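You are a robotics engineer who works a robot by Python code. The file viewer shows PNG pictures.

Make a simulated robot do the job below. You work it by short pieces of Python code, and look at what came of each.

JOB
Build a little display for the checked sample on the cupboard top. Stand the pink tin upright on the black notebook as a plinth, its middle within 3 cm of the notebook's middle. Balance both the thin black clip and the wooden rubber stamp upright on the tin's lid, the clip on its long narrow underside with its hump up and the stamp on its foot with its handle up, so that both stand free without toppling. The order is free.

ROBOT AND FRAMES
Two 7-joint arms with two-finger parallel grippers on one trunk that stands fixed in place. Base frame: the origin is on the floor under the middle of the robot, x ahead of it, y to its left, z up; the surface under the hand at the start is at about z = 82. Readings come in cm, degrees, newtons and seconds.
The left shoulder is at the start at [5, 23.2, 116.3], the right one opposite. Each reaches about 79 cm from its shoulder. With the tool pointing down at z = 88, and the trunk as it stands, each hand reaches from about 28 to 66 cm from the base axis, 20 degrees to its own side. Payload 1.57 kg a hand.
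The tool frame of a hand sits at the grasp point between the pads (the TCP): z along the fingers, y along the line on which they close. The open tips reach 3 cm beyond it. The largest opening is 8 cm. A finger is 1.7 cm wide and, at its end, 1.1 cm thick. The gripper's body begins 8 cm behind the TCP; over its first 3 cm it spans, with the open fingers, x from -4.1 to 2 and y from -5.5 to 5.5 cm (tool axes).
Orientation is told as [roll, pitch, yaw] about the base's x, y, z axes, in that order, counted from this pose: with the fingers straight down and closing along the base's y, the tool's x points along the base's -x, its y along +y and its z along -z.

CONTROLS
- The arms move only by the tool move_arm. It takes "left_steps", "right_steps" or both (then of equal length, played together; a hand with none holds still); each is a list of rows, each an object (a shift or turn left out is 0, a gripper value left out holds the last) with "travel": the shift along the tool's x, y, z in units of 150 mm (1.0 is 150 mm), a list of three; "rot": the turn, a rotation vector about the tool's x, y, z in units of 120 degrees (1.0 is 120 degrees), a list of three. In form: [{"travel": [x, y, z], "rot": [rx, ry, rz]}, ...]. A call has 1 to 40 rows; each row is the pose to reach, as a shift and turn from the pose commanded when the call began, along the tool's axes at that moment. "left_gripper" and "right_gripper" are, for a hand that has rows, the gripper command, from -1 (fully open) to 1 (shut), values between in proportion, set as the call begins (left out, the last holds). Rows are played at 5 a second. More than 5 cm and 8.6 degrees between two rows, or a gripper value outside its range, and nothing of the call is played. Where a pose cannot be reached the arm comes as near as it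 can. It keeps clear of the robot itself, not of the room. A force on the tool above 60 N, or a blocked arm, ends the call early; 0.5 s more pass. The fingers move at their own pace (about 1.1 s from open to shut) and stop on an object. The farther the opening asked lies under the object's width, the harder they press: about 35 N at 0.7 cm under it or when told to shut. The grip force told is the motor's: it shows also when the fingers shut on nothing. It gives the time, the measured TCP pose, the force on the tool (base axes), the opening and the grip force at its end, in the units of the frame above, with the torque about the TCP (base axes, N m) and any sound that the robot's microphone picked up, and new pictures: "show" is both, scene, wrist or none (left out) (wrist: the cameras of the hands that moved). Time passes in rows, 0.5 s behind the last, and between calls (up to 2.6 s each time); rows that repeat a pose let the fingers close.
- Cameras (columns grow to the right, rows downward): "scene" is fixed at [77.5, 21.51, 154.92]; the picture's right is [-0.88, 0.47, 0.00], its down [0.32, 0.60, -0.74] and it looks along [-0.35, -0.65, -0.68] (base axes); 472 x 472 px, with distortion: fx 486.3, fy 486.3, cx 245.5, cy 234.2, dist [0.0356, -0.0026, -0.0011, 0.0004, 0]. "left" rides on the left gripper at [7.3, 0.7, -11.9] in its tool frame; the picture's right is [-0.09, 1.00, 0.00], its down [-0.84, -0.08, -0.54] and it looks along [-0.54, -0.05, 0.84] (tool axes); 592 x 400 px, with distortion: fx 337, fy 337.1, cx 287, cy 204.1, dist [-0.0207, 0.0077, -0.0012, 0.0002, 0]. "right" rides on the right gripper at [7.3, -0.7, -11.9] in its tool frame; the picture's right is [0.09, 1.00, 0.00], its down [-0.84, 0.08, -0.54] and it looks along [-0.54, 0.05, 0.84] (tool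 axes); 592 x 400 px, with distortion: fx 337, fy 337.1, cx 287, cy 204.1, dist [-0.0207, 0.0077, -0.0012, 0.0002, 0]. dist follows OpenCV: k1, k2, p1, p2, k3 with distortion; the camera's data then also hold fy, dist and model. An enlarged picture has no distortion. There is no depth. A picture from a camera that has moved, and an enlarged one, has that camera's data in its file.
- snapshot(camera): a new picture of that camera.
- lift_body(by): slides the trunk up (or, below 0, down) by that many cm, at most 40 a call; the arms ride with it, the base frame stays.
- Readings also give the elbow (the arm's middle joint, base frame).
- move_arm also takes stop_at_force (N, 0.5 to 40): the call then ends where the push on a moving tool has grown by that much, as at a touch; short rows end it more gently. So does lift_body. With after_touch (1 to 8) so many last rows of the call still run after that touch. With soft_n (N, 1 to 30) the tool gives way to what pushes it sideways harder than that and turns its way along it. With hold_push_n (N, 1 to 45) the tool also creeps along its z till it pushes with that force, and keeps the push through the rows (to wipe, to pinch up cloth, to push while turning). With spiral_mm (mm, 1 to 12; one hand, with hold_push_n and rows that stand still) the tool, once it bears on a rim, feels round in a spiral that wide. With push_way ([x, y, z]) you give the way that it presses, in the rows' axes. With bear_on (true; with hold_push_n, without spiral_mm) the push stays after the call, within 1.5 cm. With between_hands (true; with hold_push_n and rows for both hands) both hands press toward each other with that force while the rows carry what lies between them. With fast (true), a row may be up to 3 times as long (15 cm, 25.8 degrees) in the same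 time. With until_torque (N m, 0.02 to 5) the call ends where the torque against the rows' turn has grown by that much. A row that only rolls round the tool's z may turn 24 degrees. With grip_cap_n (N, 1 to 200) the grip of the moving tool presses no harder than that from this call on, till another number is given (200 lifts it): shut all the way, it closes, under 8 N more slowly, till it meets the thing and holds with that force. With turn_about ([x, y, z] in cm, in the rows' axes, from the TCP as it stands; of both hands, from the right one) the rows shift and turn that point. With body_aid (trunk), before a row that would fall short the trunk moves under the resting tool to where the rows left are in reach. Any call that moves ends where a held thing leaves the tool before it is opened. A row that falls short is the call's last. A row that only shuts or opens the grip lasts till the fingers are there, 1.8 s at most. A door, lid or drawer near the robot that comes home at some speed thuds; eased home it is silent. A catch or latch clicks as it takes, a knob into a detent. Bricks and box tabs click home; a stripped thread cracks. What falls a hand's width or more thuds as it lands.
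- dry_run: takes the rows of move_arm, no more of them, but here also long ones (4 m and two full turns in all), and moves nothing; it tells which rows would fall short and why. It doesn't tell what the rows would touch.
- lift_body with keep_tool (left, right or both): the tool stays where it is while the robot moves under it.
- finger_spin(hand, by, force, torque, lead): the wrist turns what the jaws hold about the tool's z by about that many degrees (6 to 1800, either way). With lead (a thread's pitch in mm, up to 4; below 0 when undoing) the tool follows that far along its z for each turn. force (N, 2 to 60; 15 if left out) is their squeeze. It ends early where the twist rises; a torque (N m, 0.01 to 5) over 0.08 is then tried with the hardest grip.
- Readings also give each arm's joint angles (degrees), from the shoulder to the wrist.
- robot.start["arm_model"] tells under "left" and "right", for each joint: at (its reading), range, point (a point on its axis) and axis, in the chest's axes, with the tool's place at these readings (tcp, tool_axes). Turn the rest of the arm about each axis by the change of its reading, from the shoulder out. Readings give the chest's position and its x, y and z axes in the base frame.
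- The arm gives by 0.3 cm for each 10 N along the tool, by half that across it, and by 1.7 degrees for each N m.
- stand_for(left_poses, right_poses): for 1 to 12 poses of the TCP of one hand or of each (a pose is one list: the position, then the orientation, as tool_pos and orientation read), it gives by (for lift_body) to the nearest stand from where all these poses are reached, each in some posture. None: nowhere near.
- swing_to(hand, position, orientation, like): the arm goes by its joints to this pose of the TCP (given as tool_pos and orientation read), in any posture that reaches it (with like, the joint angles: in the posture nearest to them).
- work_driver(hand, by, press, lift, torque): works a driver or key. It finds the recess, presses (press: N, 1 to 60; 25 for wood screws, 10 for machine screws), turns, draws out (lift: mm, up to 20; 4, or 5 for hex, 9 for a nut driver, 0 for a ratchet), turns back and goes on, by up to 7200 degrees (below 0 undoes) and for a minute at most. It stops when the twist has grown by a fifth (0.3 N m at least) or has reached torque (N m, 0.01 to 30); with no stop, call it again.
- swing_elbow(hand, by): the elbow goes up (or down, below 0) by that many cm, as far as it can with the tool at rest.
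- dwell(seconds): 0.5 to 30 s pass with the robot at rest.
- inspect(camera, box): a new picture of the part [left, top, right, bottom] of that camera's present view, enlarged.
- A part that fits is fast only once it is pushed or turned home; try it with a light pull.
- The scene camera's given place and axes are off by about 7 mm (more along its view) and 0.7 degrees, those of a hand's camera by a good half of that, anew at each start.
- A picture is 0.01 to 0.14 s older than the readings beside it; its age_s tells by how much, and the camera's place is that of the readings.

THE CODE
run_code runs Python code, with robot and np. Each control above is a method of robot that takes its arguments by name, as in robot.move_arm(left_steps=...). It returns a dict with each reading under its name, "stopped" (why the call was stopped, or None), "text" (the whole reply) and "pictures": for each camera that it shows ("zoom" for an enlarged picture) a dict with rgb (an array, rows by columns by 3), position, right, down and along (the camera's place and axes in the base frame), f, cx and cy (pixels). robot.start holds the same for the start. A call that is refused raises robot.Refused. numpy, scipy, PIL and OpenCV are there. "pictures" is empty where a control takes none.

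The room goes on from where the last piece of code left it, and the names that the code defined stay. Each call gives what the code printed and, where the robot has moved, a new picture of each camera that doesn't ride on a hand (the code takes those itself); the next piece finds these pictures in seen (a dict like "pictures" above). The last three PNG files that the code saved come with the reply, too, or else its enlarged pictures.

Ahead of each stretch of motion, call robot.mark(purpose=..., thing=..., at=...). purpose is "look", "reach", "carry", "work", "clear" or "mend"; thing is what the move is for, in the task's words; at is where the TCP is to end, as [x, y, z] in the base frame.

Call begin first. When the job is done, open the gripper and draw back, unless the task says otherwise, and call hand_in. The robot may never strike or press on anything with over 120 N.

Request:
begin()

```text
The code runs in /workdir/runs/start0.
time_s: 0.0
left_tool_pos: [40.97, -2.88, 119.06]
left_orientation: [0.0, 0.0, 0.2]
left_force: [0.3, 0.0, -0.4]
left_ft_torque: [0.0, 0.0, -0.03]
left_width: 8.02
left_grasp_force: 0.1
left_joint angles: [118.9, 1.6, -82.9, 67.4, -65.2, 107.3, -108.5]
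left_elbow: [30.56, 22.07, 130.89]
right_tool_pos: [37.08, -42.61, 118.93]
right_orientation: [0.1, 0.0, -0.1]
right_force: [0.0, -0.1, 0.2]
right_ft_torque: [0.02, -0.04, 0.02]
right_width: 7.99
right_grasp_force: 0.0
right_joint angles: [-8.9, 125.3, 23.0, 88.4, -54.8, 100.8, -168.1]
right_elbow: [9.39, -46.87, 133.57]
trunk travel left (down, up): [-33.2, 11.1]
chest position: [-0.02, -0.11, 116.31]
chest axes: [[1.0, 0.0, 0.0], [0.0, 1.0, 0.0], [0.0, 0.0, 1.0]]
at 0 s; pictures: scene
```

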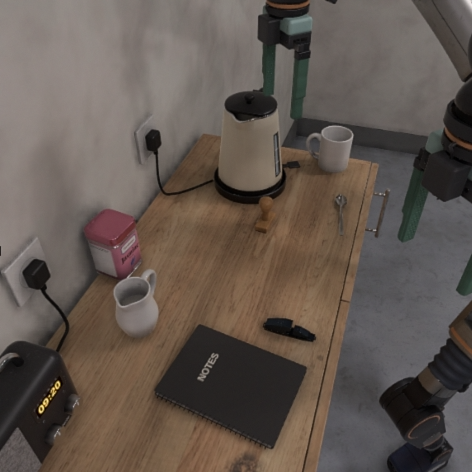

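```python
from PIL import Image
import json
print(robot.start.keys())
print(robot.start['arm_model'])
print(robot.start['pictures'].keys())
for k,v in robot.start['pictures']['scene'].items():
    if k!='rgb': print(k,v)
L=robot.snapshot(camera='left'); R=robot.snapshot(camera='right')
print(L.keys(), L['text'])
Image.fromarray(L['pictures']['left']['rgb']).resize((1184,800),Image.LANCZOS).save('l.png')
Image.fromarray(R['pictures']['right']['rgb']).resize((1184,800),Image.LANCZOS).save('r.png')
Image.fromarray(robot.start['pictures']['scene']['rgb']).resize((1416,1416),Image.LANCZOS).save('s.png')
```

```text
dict_keys(['stopped', 'text', 'time_s', 'left_tool_pos', 'left_orientation', 'left_force', 'left_ft_torque', 'left_width', 'left_grasp_force', 'left_joint angles', 'left_elbow', 'right_tool_pos', 'right_orientation', 'right_force', 'right_ft_torque', 'right_width', 'right_grasp_force', 'right_joint angles', 'right_elbow', 'trunk travel left (down, up)', 'chest position', 'chest axes', 'pictures', 'arm_model'])
{'left': {'at': [118.94, 1.6, -82.93, 67.39, -65.24, 107.29, -108.48], 'range': [[-66.0, 170.0], [-23.0, 147.0], [-147.0, 147.0], [2.0, 144.0], [-164.0, 164.0], [-115.0, 115.0], [-172.0, 172.0]], 'point': [[5.0, 16.77, 0.0], [5.0, 23.21, 0.0], [12.73, 23.46, 4.27], [30.69, 22.05, 14.49], [35.1, 14.61, 18.0], [40.99, -2.93, 23.78], [40.99, -2.93, 18.28]], 'axis': [[0.0, -1.0, 0.0], [-0.4839, 0.0, 0.8751], [-0.8748, -0.028, -0.4837], [0.4832, -0.1231, -0.8668], [-0.3038, 0.905, -0.2979], [0.948, 0.3182, 0.0001], [-0.0003, 0.0006, 1.0]], 'slides': [False, False, False, False, False, False, False], 'tcp': [41.0, -2.94, 2.78], 'tool_axes': [[-1.0, -0.0014, -0.0003], [-0.0014, 1.0, -0.0006], [0.0003, -0.0006, -1.0]]}, 'right': {'at': [-8.92, 125.26, 23.01, 88.43,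 -54.82, 100.82, -168.1], 'range': [[-66.0, 170.0], [-23.0, 147.0], [-147.0, 147.0], [2.0, 144.0], [-164.0, 164.0], [-115.0, 115.0], [-172.0, 172.0]], 'point': [[5.0, -16.77, 0.0], [5.0, -23.21, 0.0], [5.79, -30.42, 5.04], [9.55, -46.8, 17.14], [18.44, -46.6, 19.99], [37.07, -42.66, 23.63], [37.07, -42.65, 18.13]], 'axis': [[0.0, -1.0, 0.0], [-0.9879, 0.0, 0.1551], [0.0895, -0.8165, 0.5703], [-0.2697, 0.5313, 0.8031], [0.9609, 0.2032, 0.1882], [-0.207, 0.9783, 0.0006], [0.0003, 0.0007, -1.0]], 'slides': [False, False, False, False, False, False, False], 'tcp': [37.07, -42.64, 2.63], 'tool_axes': [[-1.0, -0.0008, -0.0003], [-0.0008, 1.0, 0.0007], [0.0003, 0.0007, -1.0]]}}
dict_keys(['scene', 'right', 'left'])
position [ 77.5   21.51 154.92]
right [-0.8803  0.4744  0.    ]
down [ 0.3208  0.5954 -0.7366]
along [-0.3494 -0.6485 -0.6763]
f 486.3
cx 245.5
cy 234.2
fy 486.3
dist [ 0.0356 -0.0026 -0.0011  0.0004  0.    ]
model radial
age_s 0.037
dict_keys(['stopped', 'text', 'taken', 'pictures']) taken
at 0 s; pictures: l.png, r.png, s.png
```

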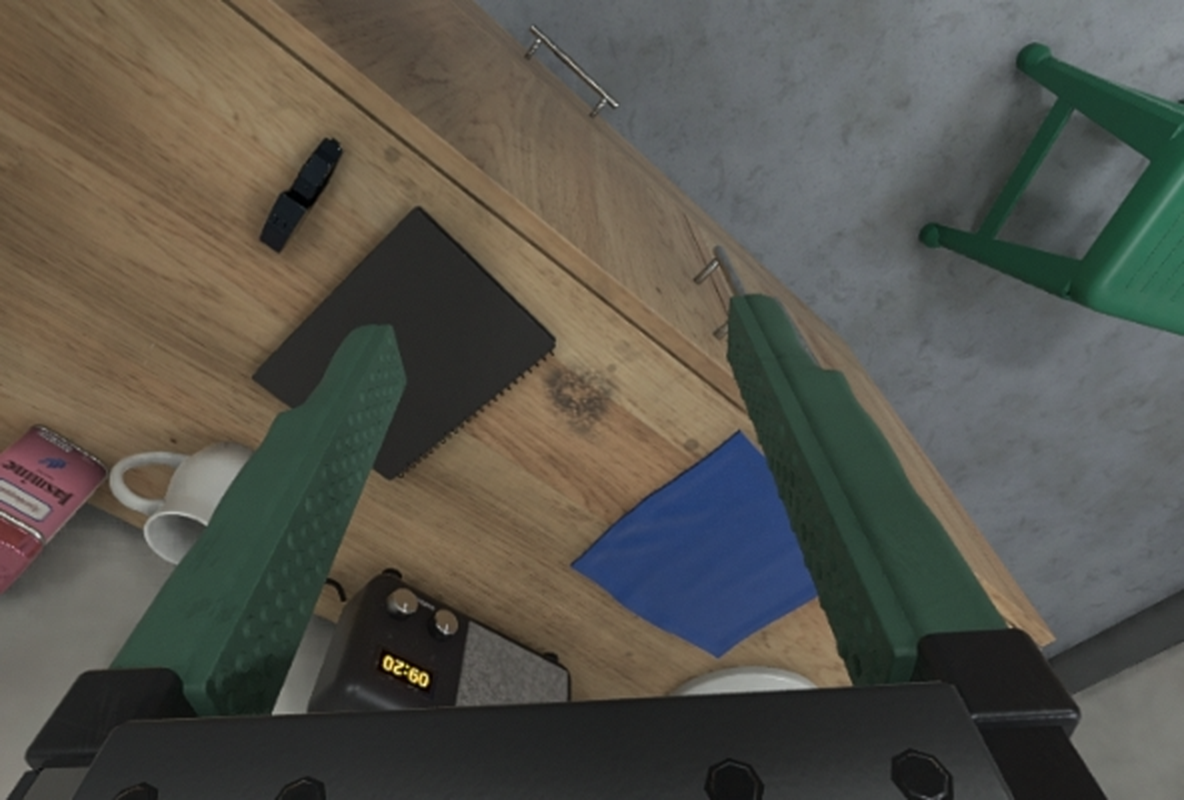

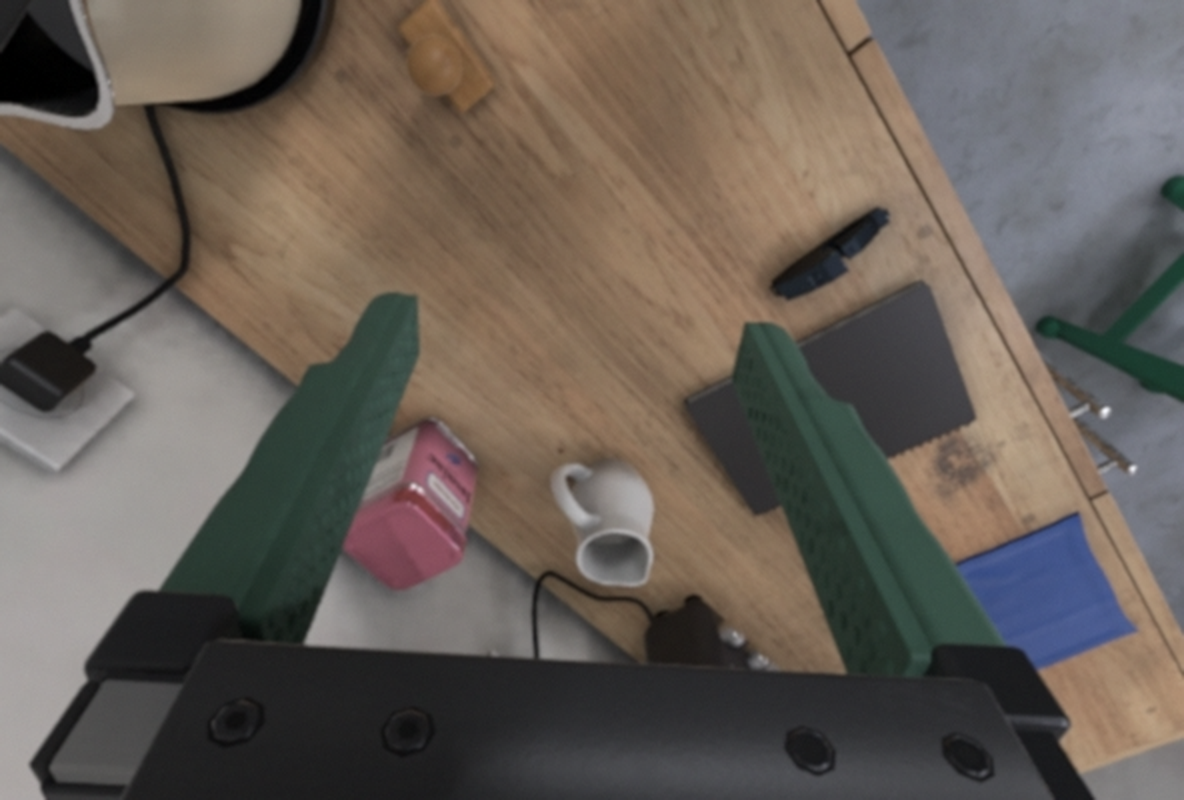

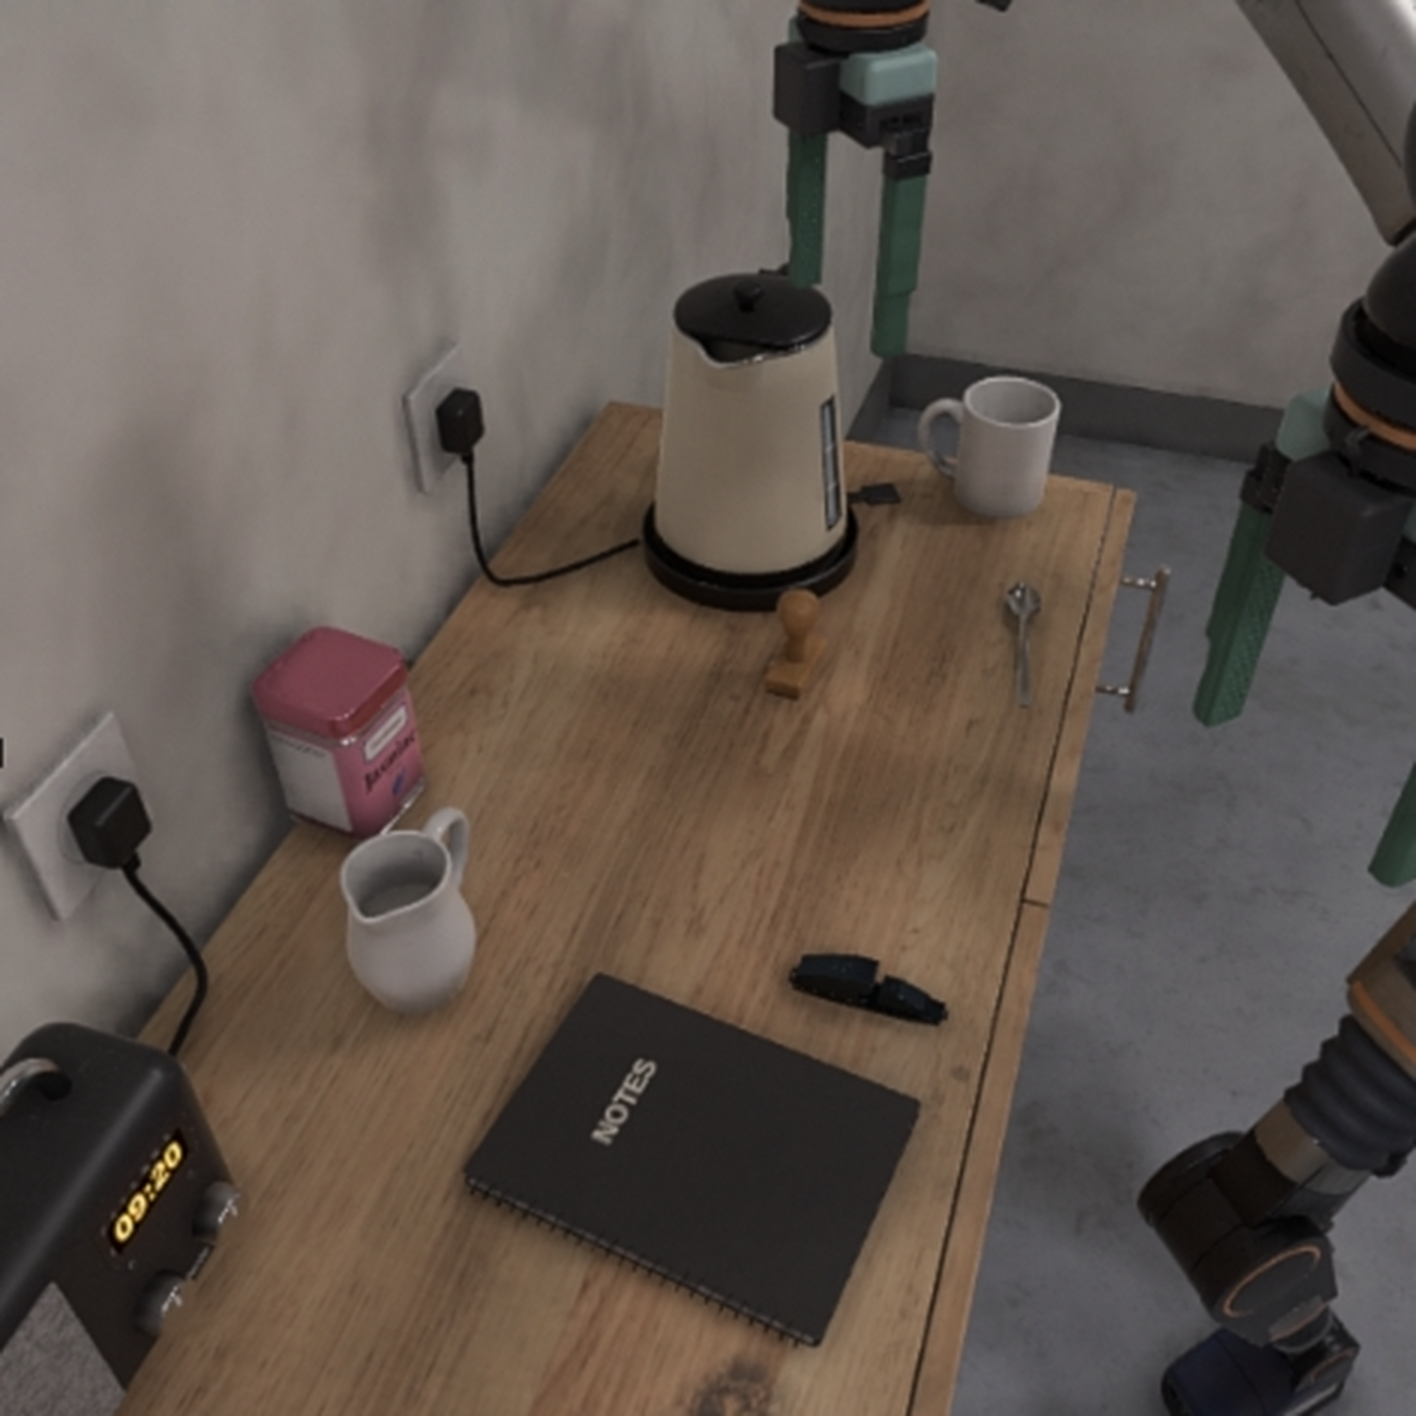

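```python
import cv2
Z={}
def zoom(cam,box,name,save=True):
    r=robot.inspect(camera=cam,box=box)
    p=r['pictures']['zoom']; Z[name]=p
    if save: Image.fromarray(p['rgb']).save(name+'.png')
    print(name,p['rgb'].shape,{k:v for k,v in p.items() if k!='rgb'})
    return p
zoom('scene',[70,200,160,290],'s_tin')
zoom('scene',[250,290,330,370],'s_clip')
zoom('scene',[225,175,305,255],'s_stamp')
```

```text
s_tin (472, 472, 3) {'position': array([ 77.5 ,  21.51, 154.92]), 'right': array([-0.8803,  0.4744,  0.    ]), 'down': array([ 0.3208,  0.5954, -0.7366]), 'along': array([-0.3494, -0.6485, -0.6763]), 'f': 2552.7, 'cx': 918.9, 'cy': 179.1, 'age_s': 0.037}
s_clip (472, 472, 3) {'position': array([ 77.5 ,  21.51, 154.92]), 'right': array([-0.8803,  0.4744,  0.    ]), 'down': array([ 0.3208,  0.5954, -0.7366]), 'along': array([-0.3494, -0.6485, -0.6763]), 'f': 2870.5, 'cx': -26.3, 'cy': -328.8, 'age_s': 0.037}
s_stamp (472, 472, 3) {'position': array([ 77.5 ,  21.51, 154.92]), 'right': array([-0.8803,  0.4744,  0.    ]), 'down': array([ 0.3208,  0.5954, -0.7366]), 'along': array([-0.3494, -0.6485, -0.6763]), 'f': 2870.5, 'cx': 120.8, 'cy': 349.0, 'age_s': 0.037}
at 0 s; pictures: s_tin.png, s_clip.png, s_stamp.png
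```

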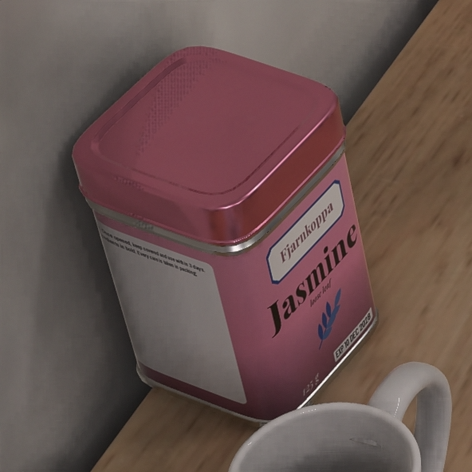

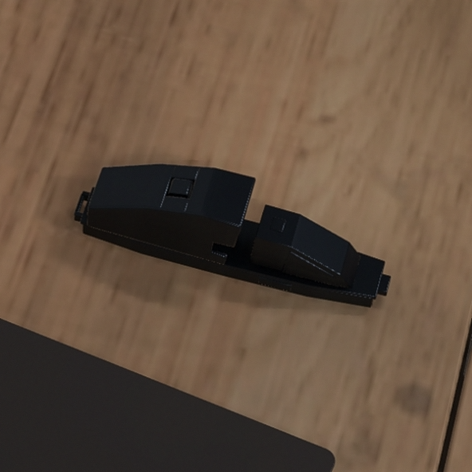

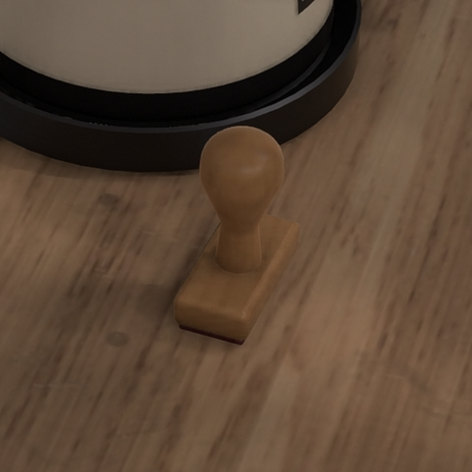

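```python
zoom('left',[105,52,195,142],'l_clip')
zoom('right',[370,82,460,172],'r_clip')
zoom('right',[155,195,265,305],'r_tin')
```

```text
l_clip (399, 592, 3) {'position': array([ 33.64,  -2.3 , 131.12]), 'right': array([0.0902, 0.9959, 0.0011]), 'down': array([ 0.837 , -0.0764,  0.5419]), 'along': array([ 0.5398, -0.0479, -0.8405]), 'f': 1479.7, 'cx': 901.0, 'cy': 671.8, 'age_s': 0.051}
r_clip (399, 592, 3) {'position': array([ 29.71, -43.39, 130.94]), 'right': array([-9.220e-02,  9.958e-01, -7.000e-04]), 'down': array([0.8367, 0.0779, 0.5421]), 'along': array([ 0.5399,  0.0494, -0.8403]), 'f': 1485.2, 'cx': -270.6, 'cy': 540.3, 'age_s': 0.04}
r_tin (399, 592, 3) {'position': array([ 29.71, -43.39, 130.94]), 'right': array([-9.220e-02,  9.958e-01, -7.000e-04]), 'down': array([0.8367, 0.0779, 0.5421]), 'along': array([ 0.5399,  0.0494, -0.8403]), 'f': 1215.7, 'cx': 575.1, 'cy': 32.6, 'age_s': 0.04}
at 0 s; pictures: l_clip.png, r_clip.png, r_tin.png
```

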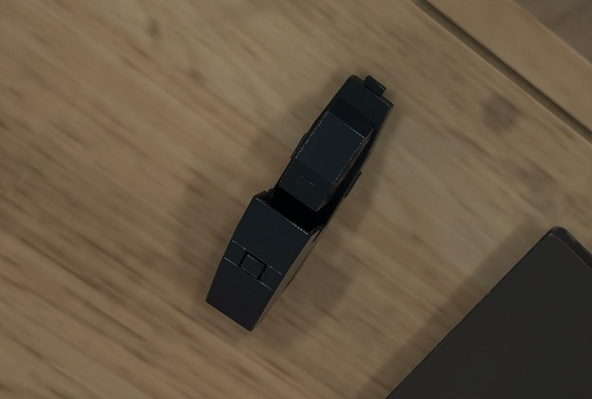

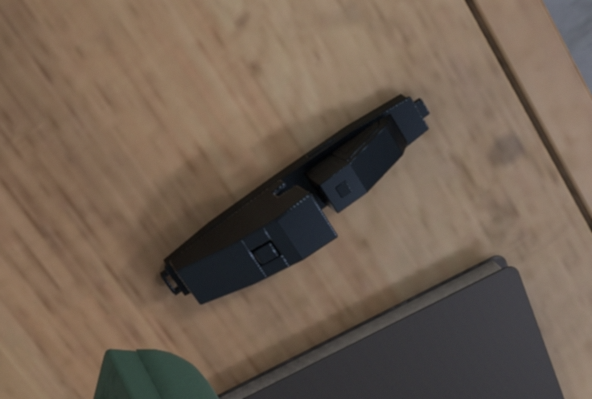

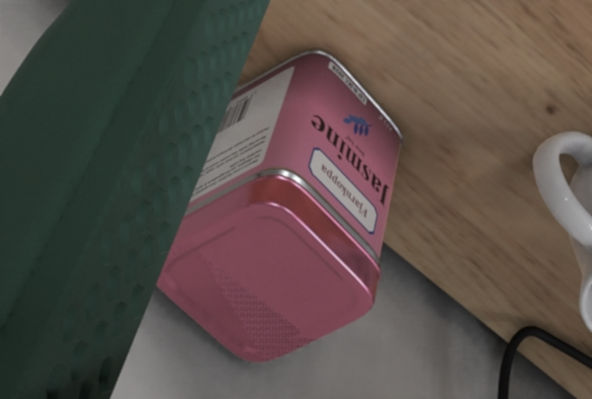

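```python
from scipy.spatial.transform import Rotation as Rot
from scipy.optimize import least_squares
np.set_printoptions(precision=2,suppress=True,linewidth=150)
def ray(p,uv):
    u,v=uv
    if 'dist' in p and p['dist'] is not None:
        K=np.array([[p['f'],0,p['cx']],[0,p.get('fy',p['f']),p['cy']],[0,0,1.]])
        x,y=cv2.undistortPoints(np.array([[[u,v]]],float),K,np.array(p['dist'],float))[0,0]
    else:
        x,y=(u-p['cx'])/p['f'],(v-p['cy'])/p['f']
    d=x*np.array(p['right'])+y*np.array(p['down'])+np.array(p['along'])
    return np.array(p['position'],float),d/np.linalg.norm(d)
def onz(p,uv,z):
    o,d=ray(p,uv); return o+d*(z-o[2])/d[2]
def proj(p,X):
    X=np.atleast_2d(np.array(X,float))-np.array(p['position'])
    c=np.stack([X@np.array(p['right']),X@np.array(p['down']),X@np.array(p['along'])],1)
    x,y=c[:,0]/c[:,2],c[:,1]/c[:,2]
    if 'dist' in p and p['dist'] is not None:
        k1,k2,p1,p2,k3=p['dist']; r2=x*x+y*y; s=1+k1*r2+k2*r2**2+k3*r2**3
        x,y=x*s+2*p1*x*y+p2*(r2+2*x*x), y*s+p1*(r2+2*y*y)+2*p2*x*y
    return np.stack([x*p['f']+p['cx'],y*p.get('fy',p['f'])+p['cy']],1)
def tri(*obs):
    A=np.zeros((3,3));b=np.zeros(3);rs=[]
    for p,uv in obs:
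        o,d=ray(p,uv);M=np.eye(3)-np.outer(d,d);A+=M;b+=M@o;rs.append((o,M))
    X=np.linalg.solve(A,b)
    return X,np.array([np.linalg.norm(M@(X-o)) for o,M in rs])
S0=robot.start['pictures']['scene'];L0=L['pictures']['left'];R0=R['pictures']['right']
def s3(u,v): return (S0,((u-1)/3,(v-1)/3))
def l2(u,v): return (L0,((u-.5)/2,(v-.5)/2))
def r2(u,v): return (R0,((u-.5)/2,(v-.5)/2))
print('nb A',tri(s3(599,973),l2(252,377),r2(686,403)))
print('nb B',tri(s3(921,1103),l2(419,206),r2(927,283)))
print('nb C',tri(s3(818,1341),l2(556,343),r2(975,418)))
print('nb D',tri(s3(465,1173),l2(391,480),r2(757,515)))
print('spot',tri((Z['s_clip'],(411,397)),(Z['l_clip'],(498,111)),(Z['r_clip'],(506,149))))
print('spot LR',tri((Z['l_clip'],(498,111)),(Z['r_clip'],(506,149))))
print('clip btn',tri((Z['s_clip'],(180,186)),(Z['l_clip'],(252,265)),(Z['r_clip'],(266,254))))
print('clip btn LR',tri((Z['l_clip'],(252,265)),(Z['r_clip'],(266,254))))
print('clip tab',tri((Z['s_clip'],(384,284)),(Z['l_clip'],(375,84)),(Z['r_clip'],(422,107))))
print('tin logo',tri((Z['s_tin'],(329,316)),(Z['r_tin'],(357,124))))
print('stamp ball',tri((Z['s_stamp'],(242,168)),r2(435,65)))
zoom('right',[180,0,270,70],'r_stamp')
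zoom('left',[0,200,110,310],'l_tin')
zoom('scene',[145,300,315,470],'s_nb')
```

```text
nb A (array([ 59.15, -31.11,  82.58]), array([0.54, 0.42, 0.17]))
nb B (array([ 46.76, -14.39,  82.07]), array([0.5 , 0.38, 0.32]))
nb C (array([58.69, -5.57, 82.03]), array([0.46, 0.45, 0.17]))
nb D (array([ 70.98, -22.19,  82.63]), array([0.39, 0.37, 0.12]))
spot (array([ 43.16, -15.57,  81.13]), array([0.63, 0.58, 0.27]))
spot LR (array([ 43.1 , -15.98,  81.88]), array([0.14, 0.14]))
clip btn (array([ 46.5 , -23.75,  84.07]), array([0.7 , 0.53, 0.34]))
clip btn LR (array([ 46.46, -24.09,  84.67]), array([0.14, 0.14]))
clip tab (array([ 41.88, -19.1 ,  81.65]), array([0.7 , 0.57, 0.31]))
tin logo (array([ 65.08, -50.21,  84.73]), array([0.44, 0.44]))
stamp ball (array([ 34.27, -50.61,  87.3 ]), array([0.73, 0.73]))
r_stamp (399, 592, 3) {'position': array([ 29.71, -43.39, 130.94]), 'right': array([-0.09,  1.  , -0.  ]), 'down': array([0.84, 0.08, 0.54]), 'along': array([ 0.54,  0.05, -0.84]), 'f': 1894.6, 'cx': 646.8, 'cy': 1153.9, 'age_s': 0.04}
l_tin (399, 592, 3) {'position': array([ 33.64,  -2.3 , 131.12]), 'right': array([0.09, 1.  , 0.  ]), 'down': array([ 0.84, -0.08,  0.54]), 'along': array([ 0.54, -0.05, -0.84]), 'f': 1204.7, 'cx': 1113.8, 'cy': 14.1, 'age_s': 0.051}
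s_nb (472, 472, 3) {'position': array([ 77.5 ,  21.51, 154.92]), 'right': array([-0.88,  0.47,  0.  ]), 'down': array([ 0.32,  0.6 , -0.74]), 'along': array([-0.35, -0.65, -0.68]), 'f': 1351.8, 'cx': 278.9, 'cy': -181.1, 'age_s': 0.037}
at 0 s; pictures: r_stamp.png, l_tin.png, s_nb.png
```

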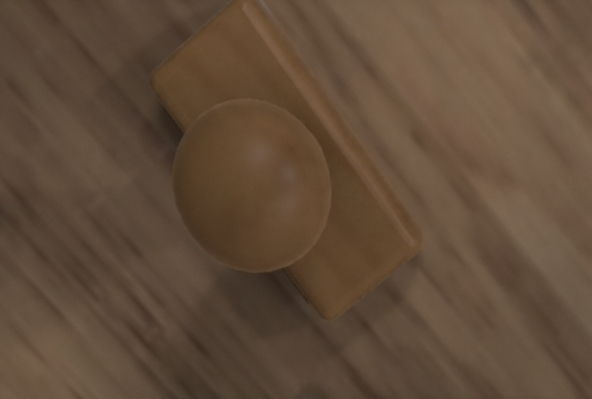

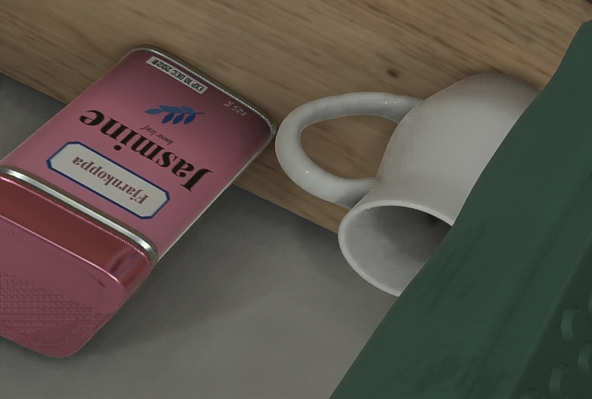

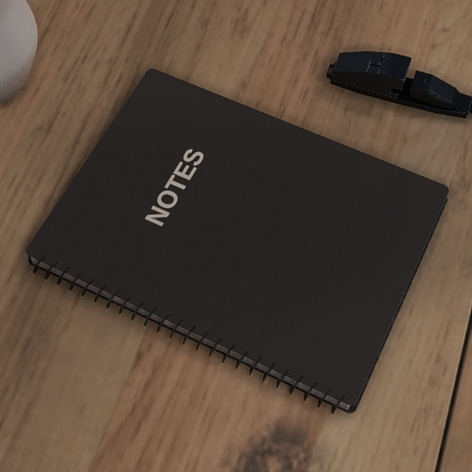

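```python
import time
def hires(cam,scale=3,region=None):
    W,H=(472,472) if cam=='scene' else (592,400)
    f0,cx0,cy0=(486.3,245.5,234.2) if cam=='scene' else (337,287,204.1)
    if region is None: region=[0,0,W,H]
    tw,th=W/scale,H/scale
    nx=max(1,int(np.ceil((region[2]-region[0]-tw)/(tw*0.92)))+1); ny=max(1,int(np.ceil((region[3]-region[1]-th)/(th*0.92)))+1)
    F=f0*scale; CX=(cx0-region[0])*scale; CY=(cy0-region[1])*scale
    OW,OH=int((region[2]-region[0])*scale),int((region[3]-region[1])*scale)
    out=np.zeros((OH,OW,3),np.uint8)
    for x in np.linspace(region[0],max(region[0],region[2]-tw),nx):
        for y in np.linspace(region[1],max(region[1],region[3]-th),ny):
            x=min(x,W-tw); y=min(y,H-th)
            p=robot.inspect(camera=cam,box=[int(x),int(y),int(x+tw),int(y+th)])['pictures']['zoom']
            s=F/p['f']; M=np.array([[s,0,CX-s*p['cx']],[0,s,CY-s*p['cy']]])
            w=cv2.warpAffine(p['rgb'],M,(OW,OH),flags=cv2.INTER_CUBIC,borderMode=cv2.BORDER_REPLICATE)
            m=cv2.warpAffine(np.ones(p['rgb'].shape[:2],np.uint8),M,(OW,OH),flags=cv2.INTER_NEAREST)>0
            out[m]=w[m]
    q={k:np.array(p[k]) for k in ('position','right','down','along')}
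    q.update(rgb=out,f=F,cx=CX,cy=CY,cam=cam)
    return q
t=time.time()
HS=hires('scene',3);HL=hires('left',3);HR=hires('right',3)
print(time.time()-t)
Image.fromarray(HS['rgb']).save('hs.png');Image.fromarray(HL['rgb']).save('hl.png');Image.fromarray(HR['rgb']).save('hr.png')
```

```text
26.7348415851593
at 0 s; pictures: hs.png, hl.png, hr.png
```

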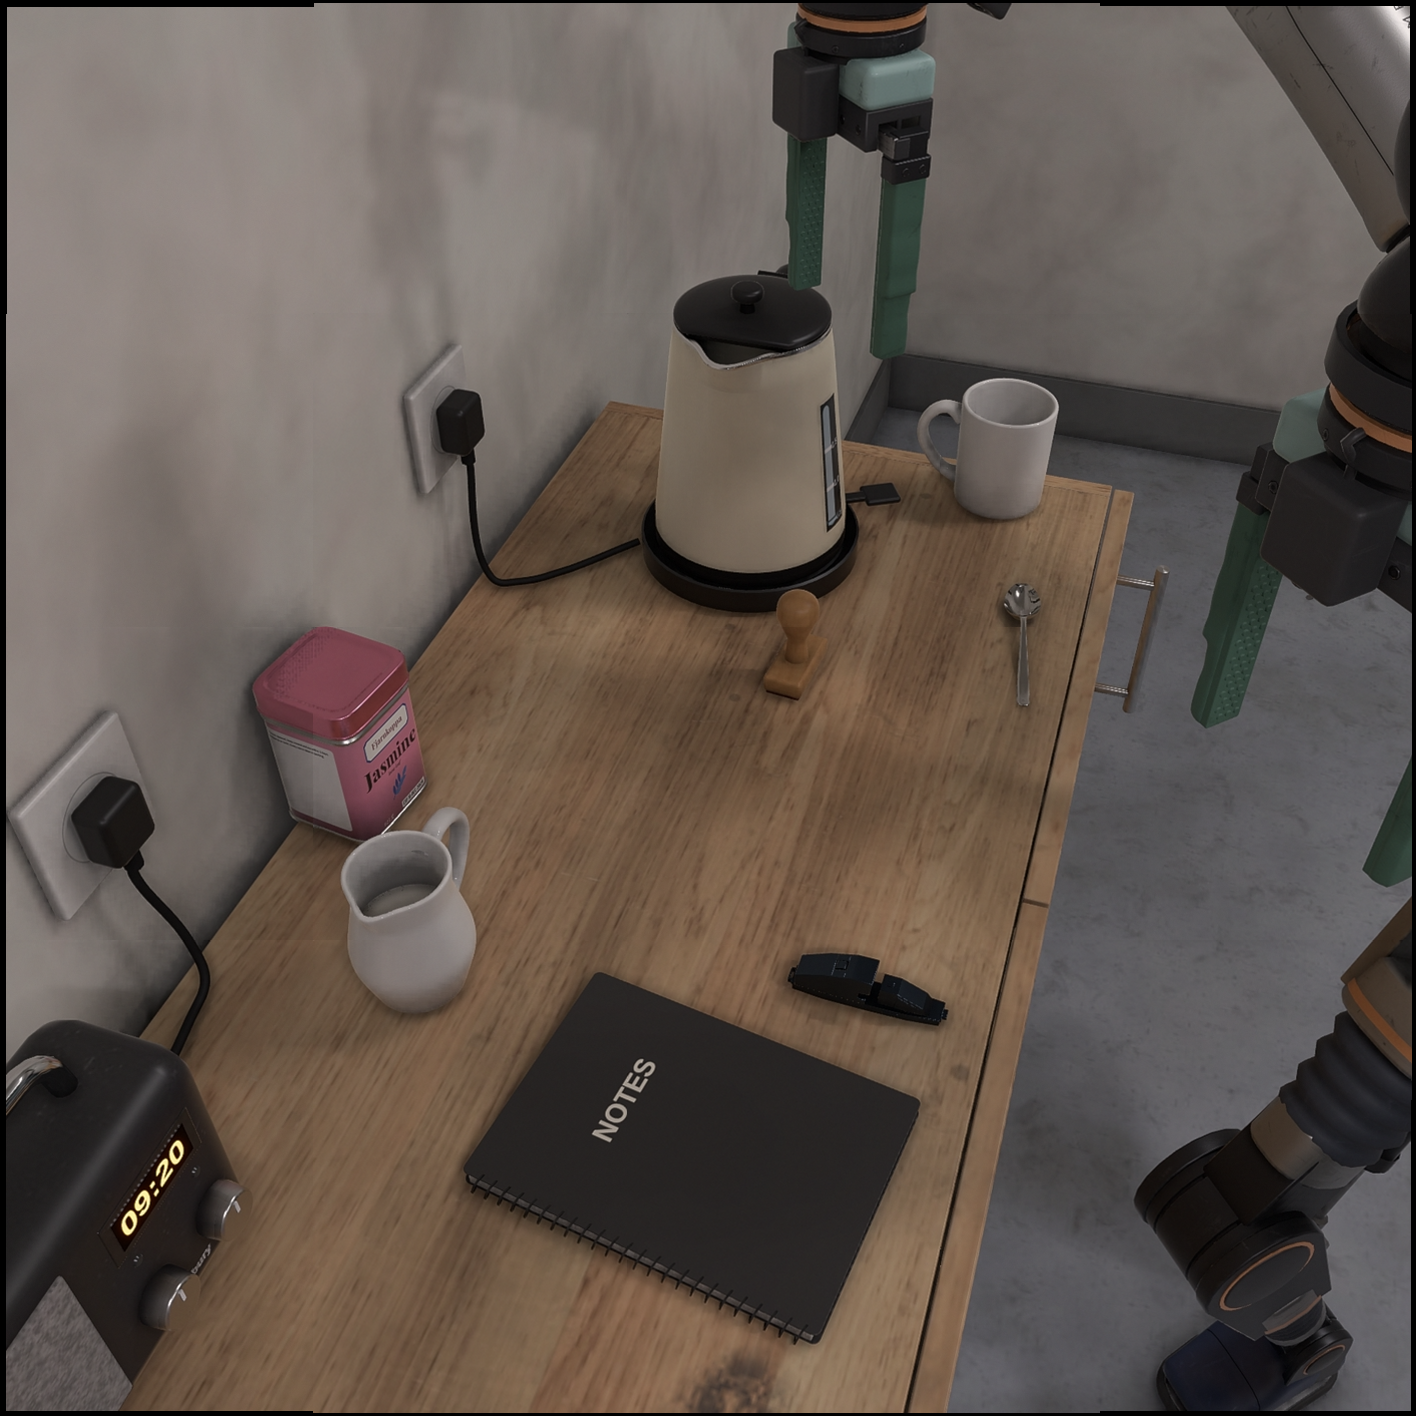

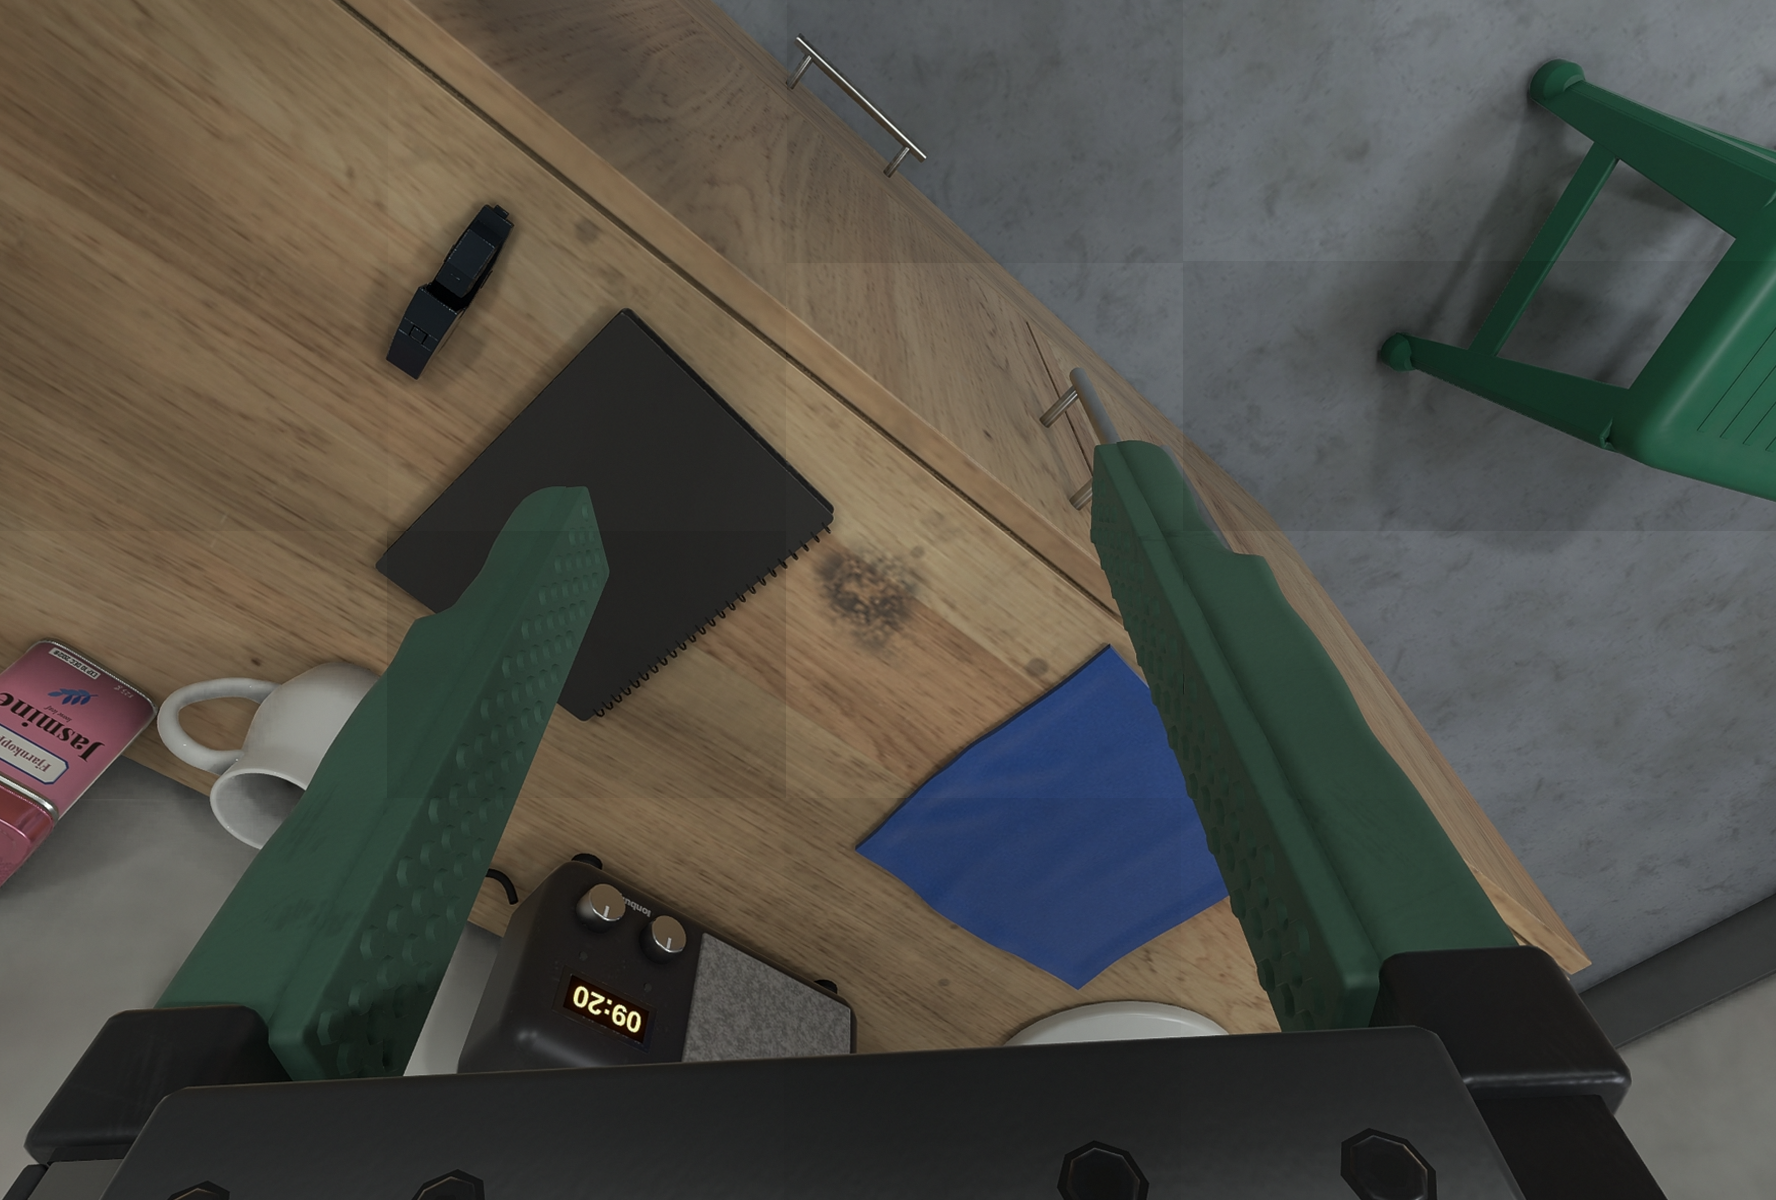

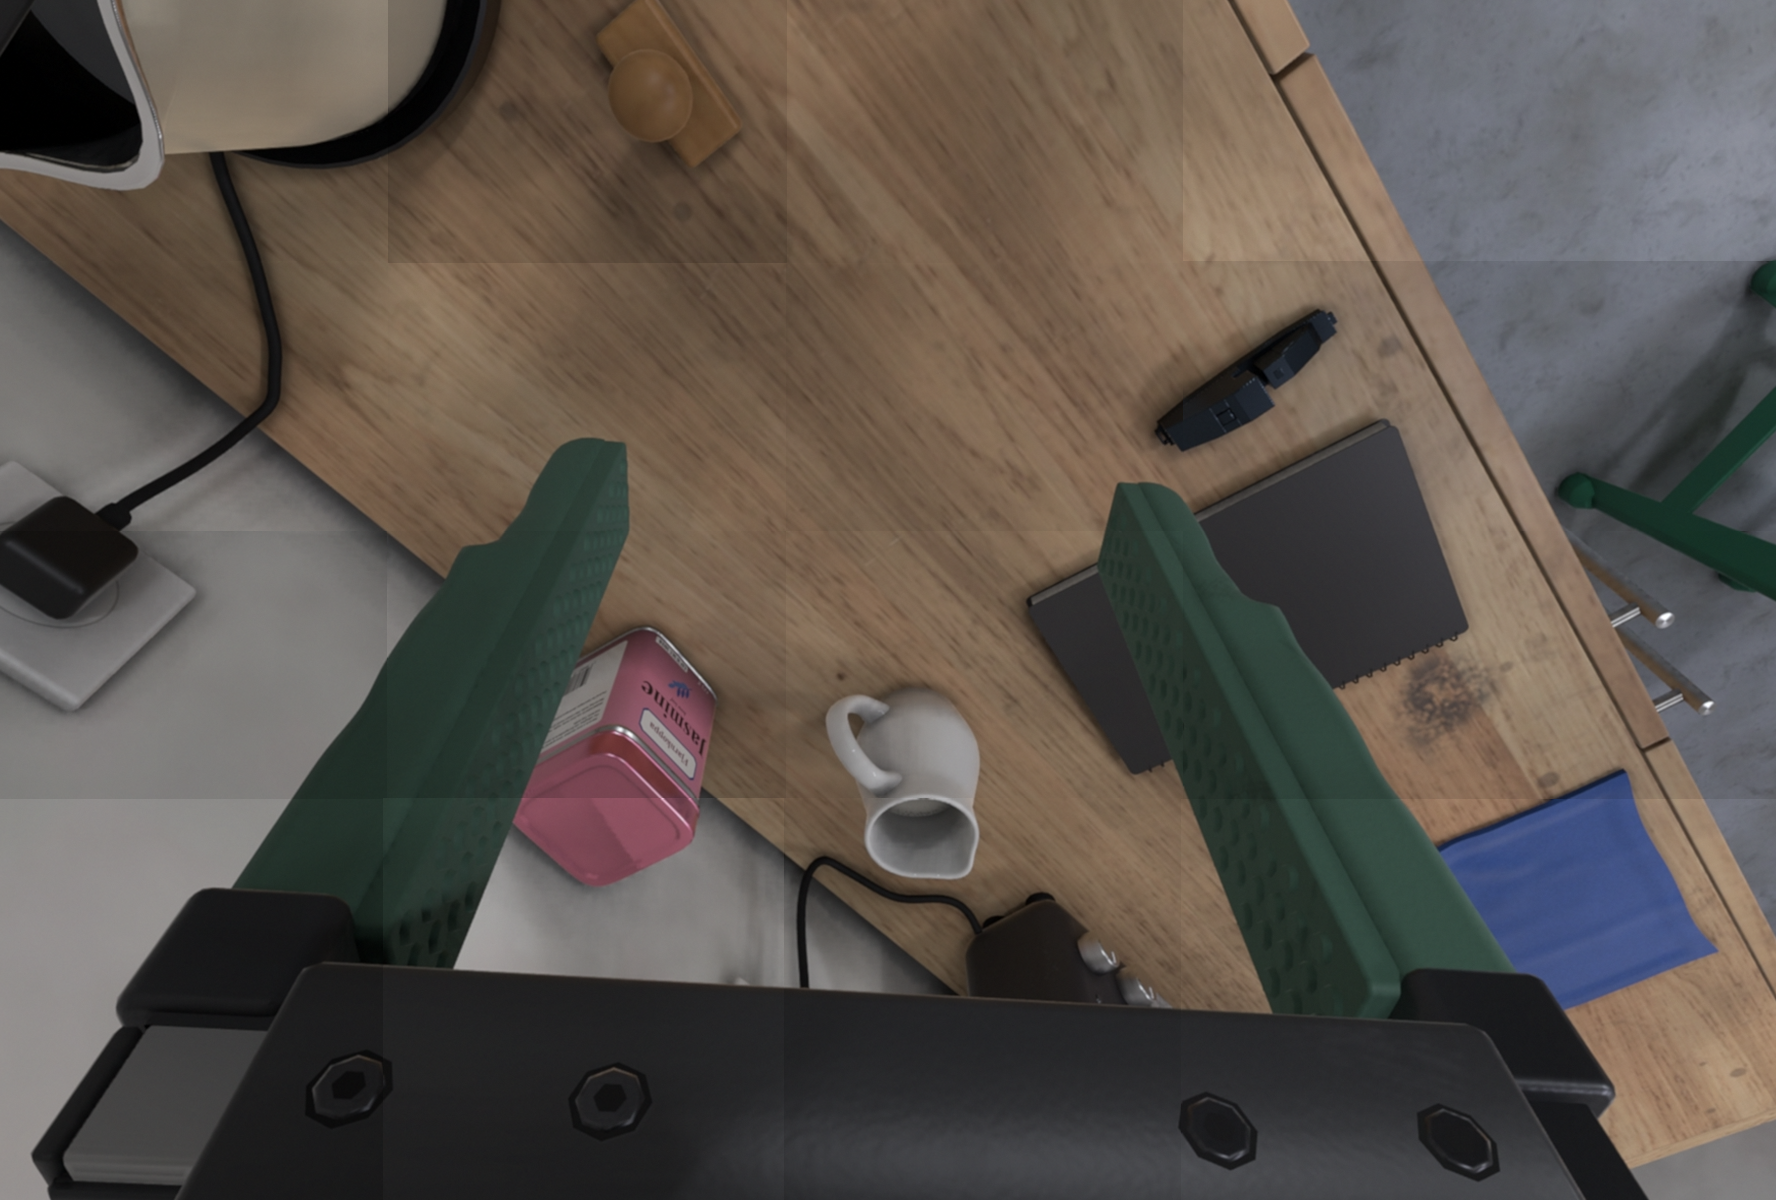

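```python
X0,X1,Y0,Y1,RES=15,95,-80,15,15.  # px per cm
def ortho(p,z=82,box=None,res=None):
    x0,x1,y0,y1=box or (X0,X1,Y0,Y1); res=res or RES
    xs=x1-np.arange(int((x1-x0)*res))/res; ys=y1-np.arange(int((y1-y0)*res))/res
    XX,YY=np.meshgrid(xs,ys,indexing='ij')
    P=np.stack([XX.ravel(),YY.ravel(),np.full(XX.size,z)],1)
    uv=proj(p,P)
    uv[(P-p['position'])@p['along']<1]=-10
    uv=uv.reshape(*XX.shape,2).astype(np.float32)
    return cv2.remap(p['rgb'],uv[...,0],uv[...,1],cv2.INTER_CUBIC)
def o2w(c,r,z=82): return np.array([X1-r/RES,Y1-c/RES,z])
def woodmask(o):
    h=cv2.cvtColor(o,cv2.COLOR_RGB2HSV)
    return ((h[...,0]>6)&(h[...,0]<24)&(h[...,1]>55)&(h[...,2]>55))
def bp(o):
    g=np.log(cv2.cvtColor(o,cv2.COLOR_RGB2GRAY).astype(np.float32)+10)
    return cv2.GaussianBlur(g,(0,0),1.2)-cv2.GaussianBlur(g,(0,0),6)
def match(pa,pb,z=82,h=30,srch=35,step=40,thr=0.6):
    A,B=ortho(pa,z),ortho(pb,z);ma,mb=woodmask(A),woodmask(B);a,b=bp(A),bp(B);out=[]
    for r in range(h+srch,a.shape[0]-h-srch,step):
        for c in range(h+srch,a.shape[1]-h-srch,step):
            if ma[r-h-4:r+h+5,c-h-4:c+h+5].mean()<0.985 or not mb[r,c]: continue
            res=cv2.matchTemplate(b[r-h-srch:r+h+srch+1,c-h-srch:c+h+srch+1],a[r-h:r+h+1,c-h:c+h+1],cv2.TM_CCOEFF_NORMED)
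            _,mx,_,(j,i)=cv2.minMaxLoc(res)
            if mx<thr or min(i,j)==0 or max(i,j)==2*srch: continue
            r2_,c2_=r+i-srch,c+j-srch
            if mb[r2_-h-4:r2_+h+5,c2_-h-4:c2_+h+5].mean()<0.985: continue
            q=res[i-1:i+2,j-1:j+2].astype(float)
            g=np.array([(q[1,2]-q[1,0])/2,(q[2,1]-q[0,1])/2]);xy=(q[2,2]+q[0,0]-q[0,2]-q[2,0])/4
            Hh=np.array([[q[1,2]+q[1,0]-2*q[1,1],xy],[xy,q[2,1]+q[0,1]-2*q[1,1]]])
            d=np.clip(-np.linalg.solve(Hh,g),-1,1)
            out.append((proj(pa,o2w(c,r,z))[0],proj(pb,o2w(c2_+d[0],r2_+d[1],z))[0],mx,o2w(c,r,z),o2w(c2_+d[0],r2_+d[1],z)-o2w(c,r,z)))
    return out
M={}
for n,(a,b) in dict(SL=(HS,HL),SR=(HS,HR),LR=(HL,HR)).items():
    M[n]=match(a,b); print(n,len(M[n]),np.median([m[4] for m in M[n]],0),np.std([m[4] for m in M[n]],0),np.mean([m[2] for m in M[n]]))
Image.fromarray(ortho(HS)).save('os.png')
zoom('scene',[245,60,325,140],'s_rf');zoom('scene',[372,205,472,305],'s_lf')
```

```text
SL 78 [-0.25 -1.29  0.  ] [0.26 0.35 0.  ] 0.930139721204073
SR 136 [ 0.26 -1.48  0.  ] [0.33 0.49 0.  ] 0.9171314270180815
LR 97 [0.35 0.01 0.  ] [0.26 0.22 0.  ] 0.9387237140812825
s_rf (472, 472, 3) {'position': array([ 77.5 ,  21.51, 154.92]), 'right': array([-0.88,  0.47,  0.  ]), 'down': array([ 0.32,  0.6 , -0.74]), 'along': array([-0.35, -0.65, -0.68]), 'f': 2879.4, 'cx': 2.8, 'cy': 1026.7, 'age_s': 0.037}
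s_lf (472, 472, 3) {'position': array([ 77.5 ,  21.51, 154.92]), 'right': array([-0.88,  0.47,  0.  ]), 'down': array([ 0.32,  0.6 , -0.74]), 'along': array([-0.35, -0.65, -0.68]), 'f': 2302.1, 'cx': -594.4, 'cy': 137.4, 'age_s': 0.037}
at 0 s; pictures: os.png, s_rf.png, s_lf.png
```

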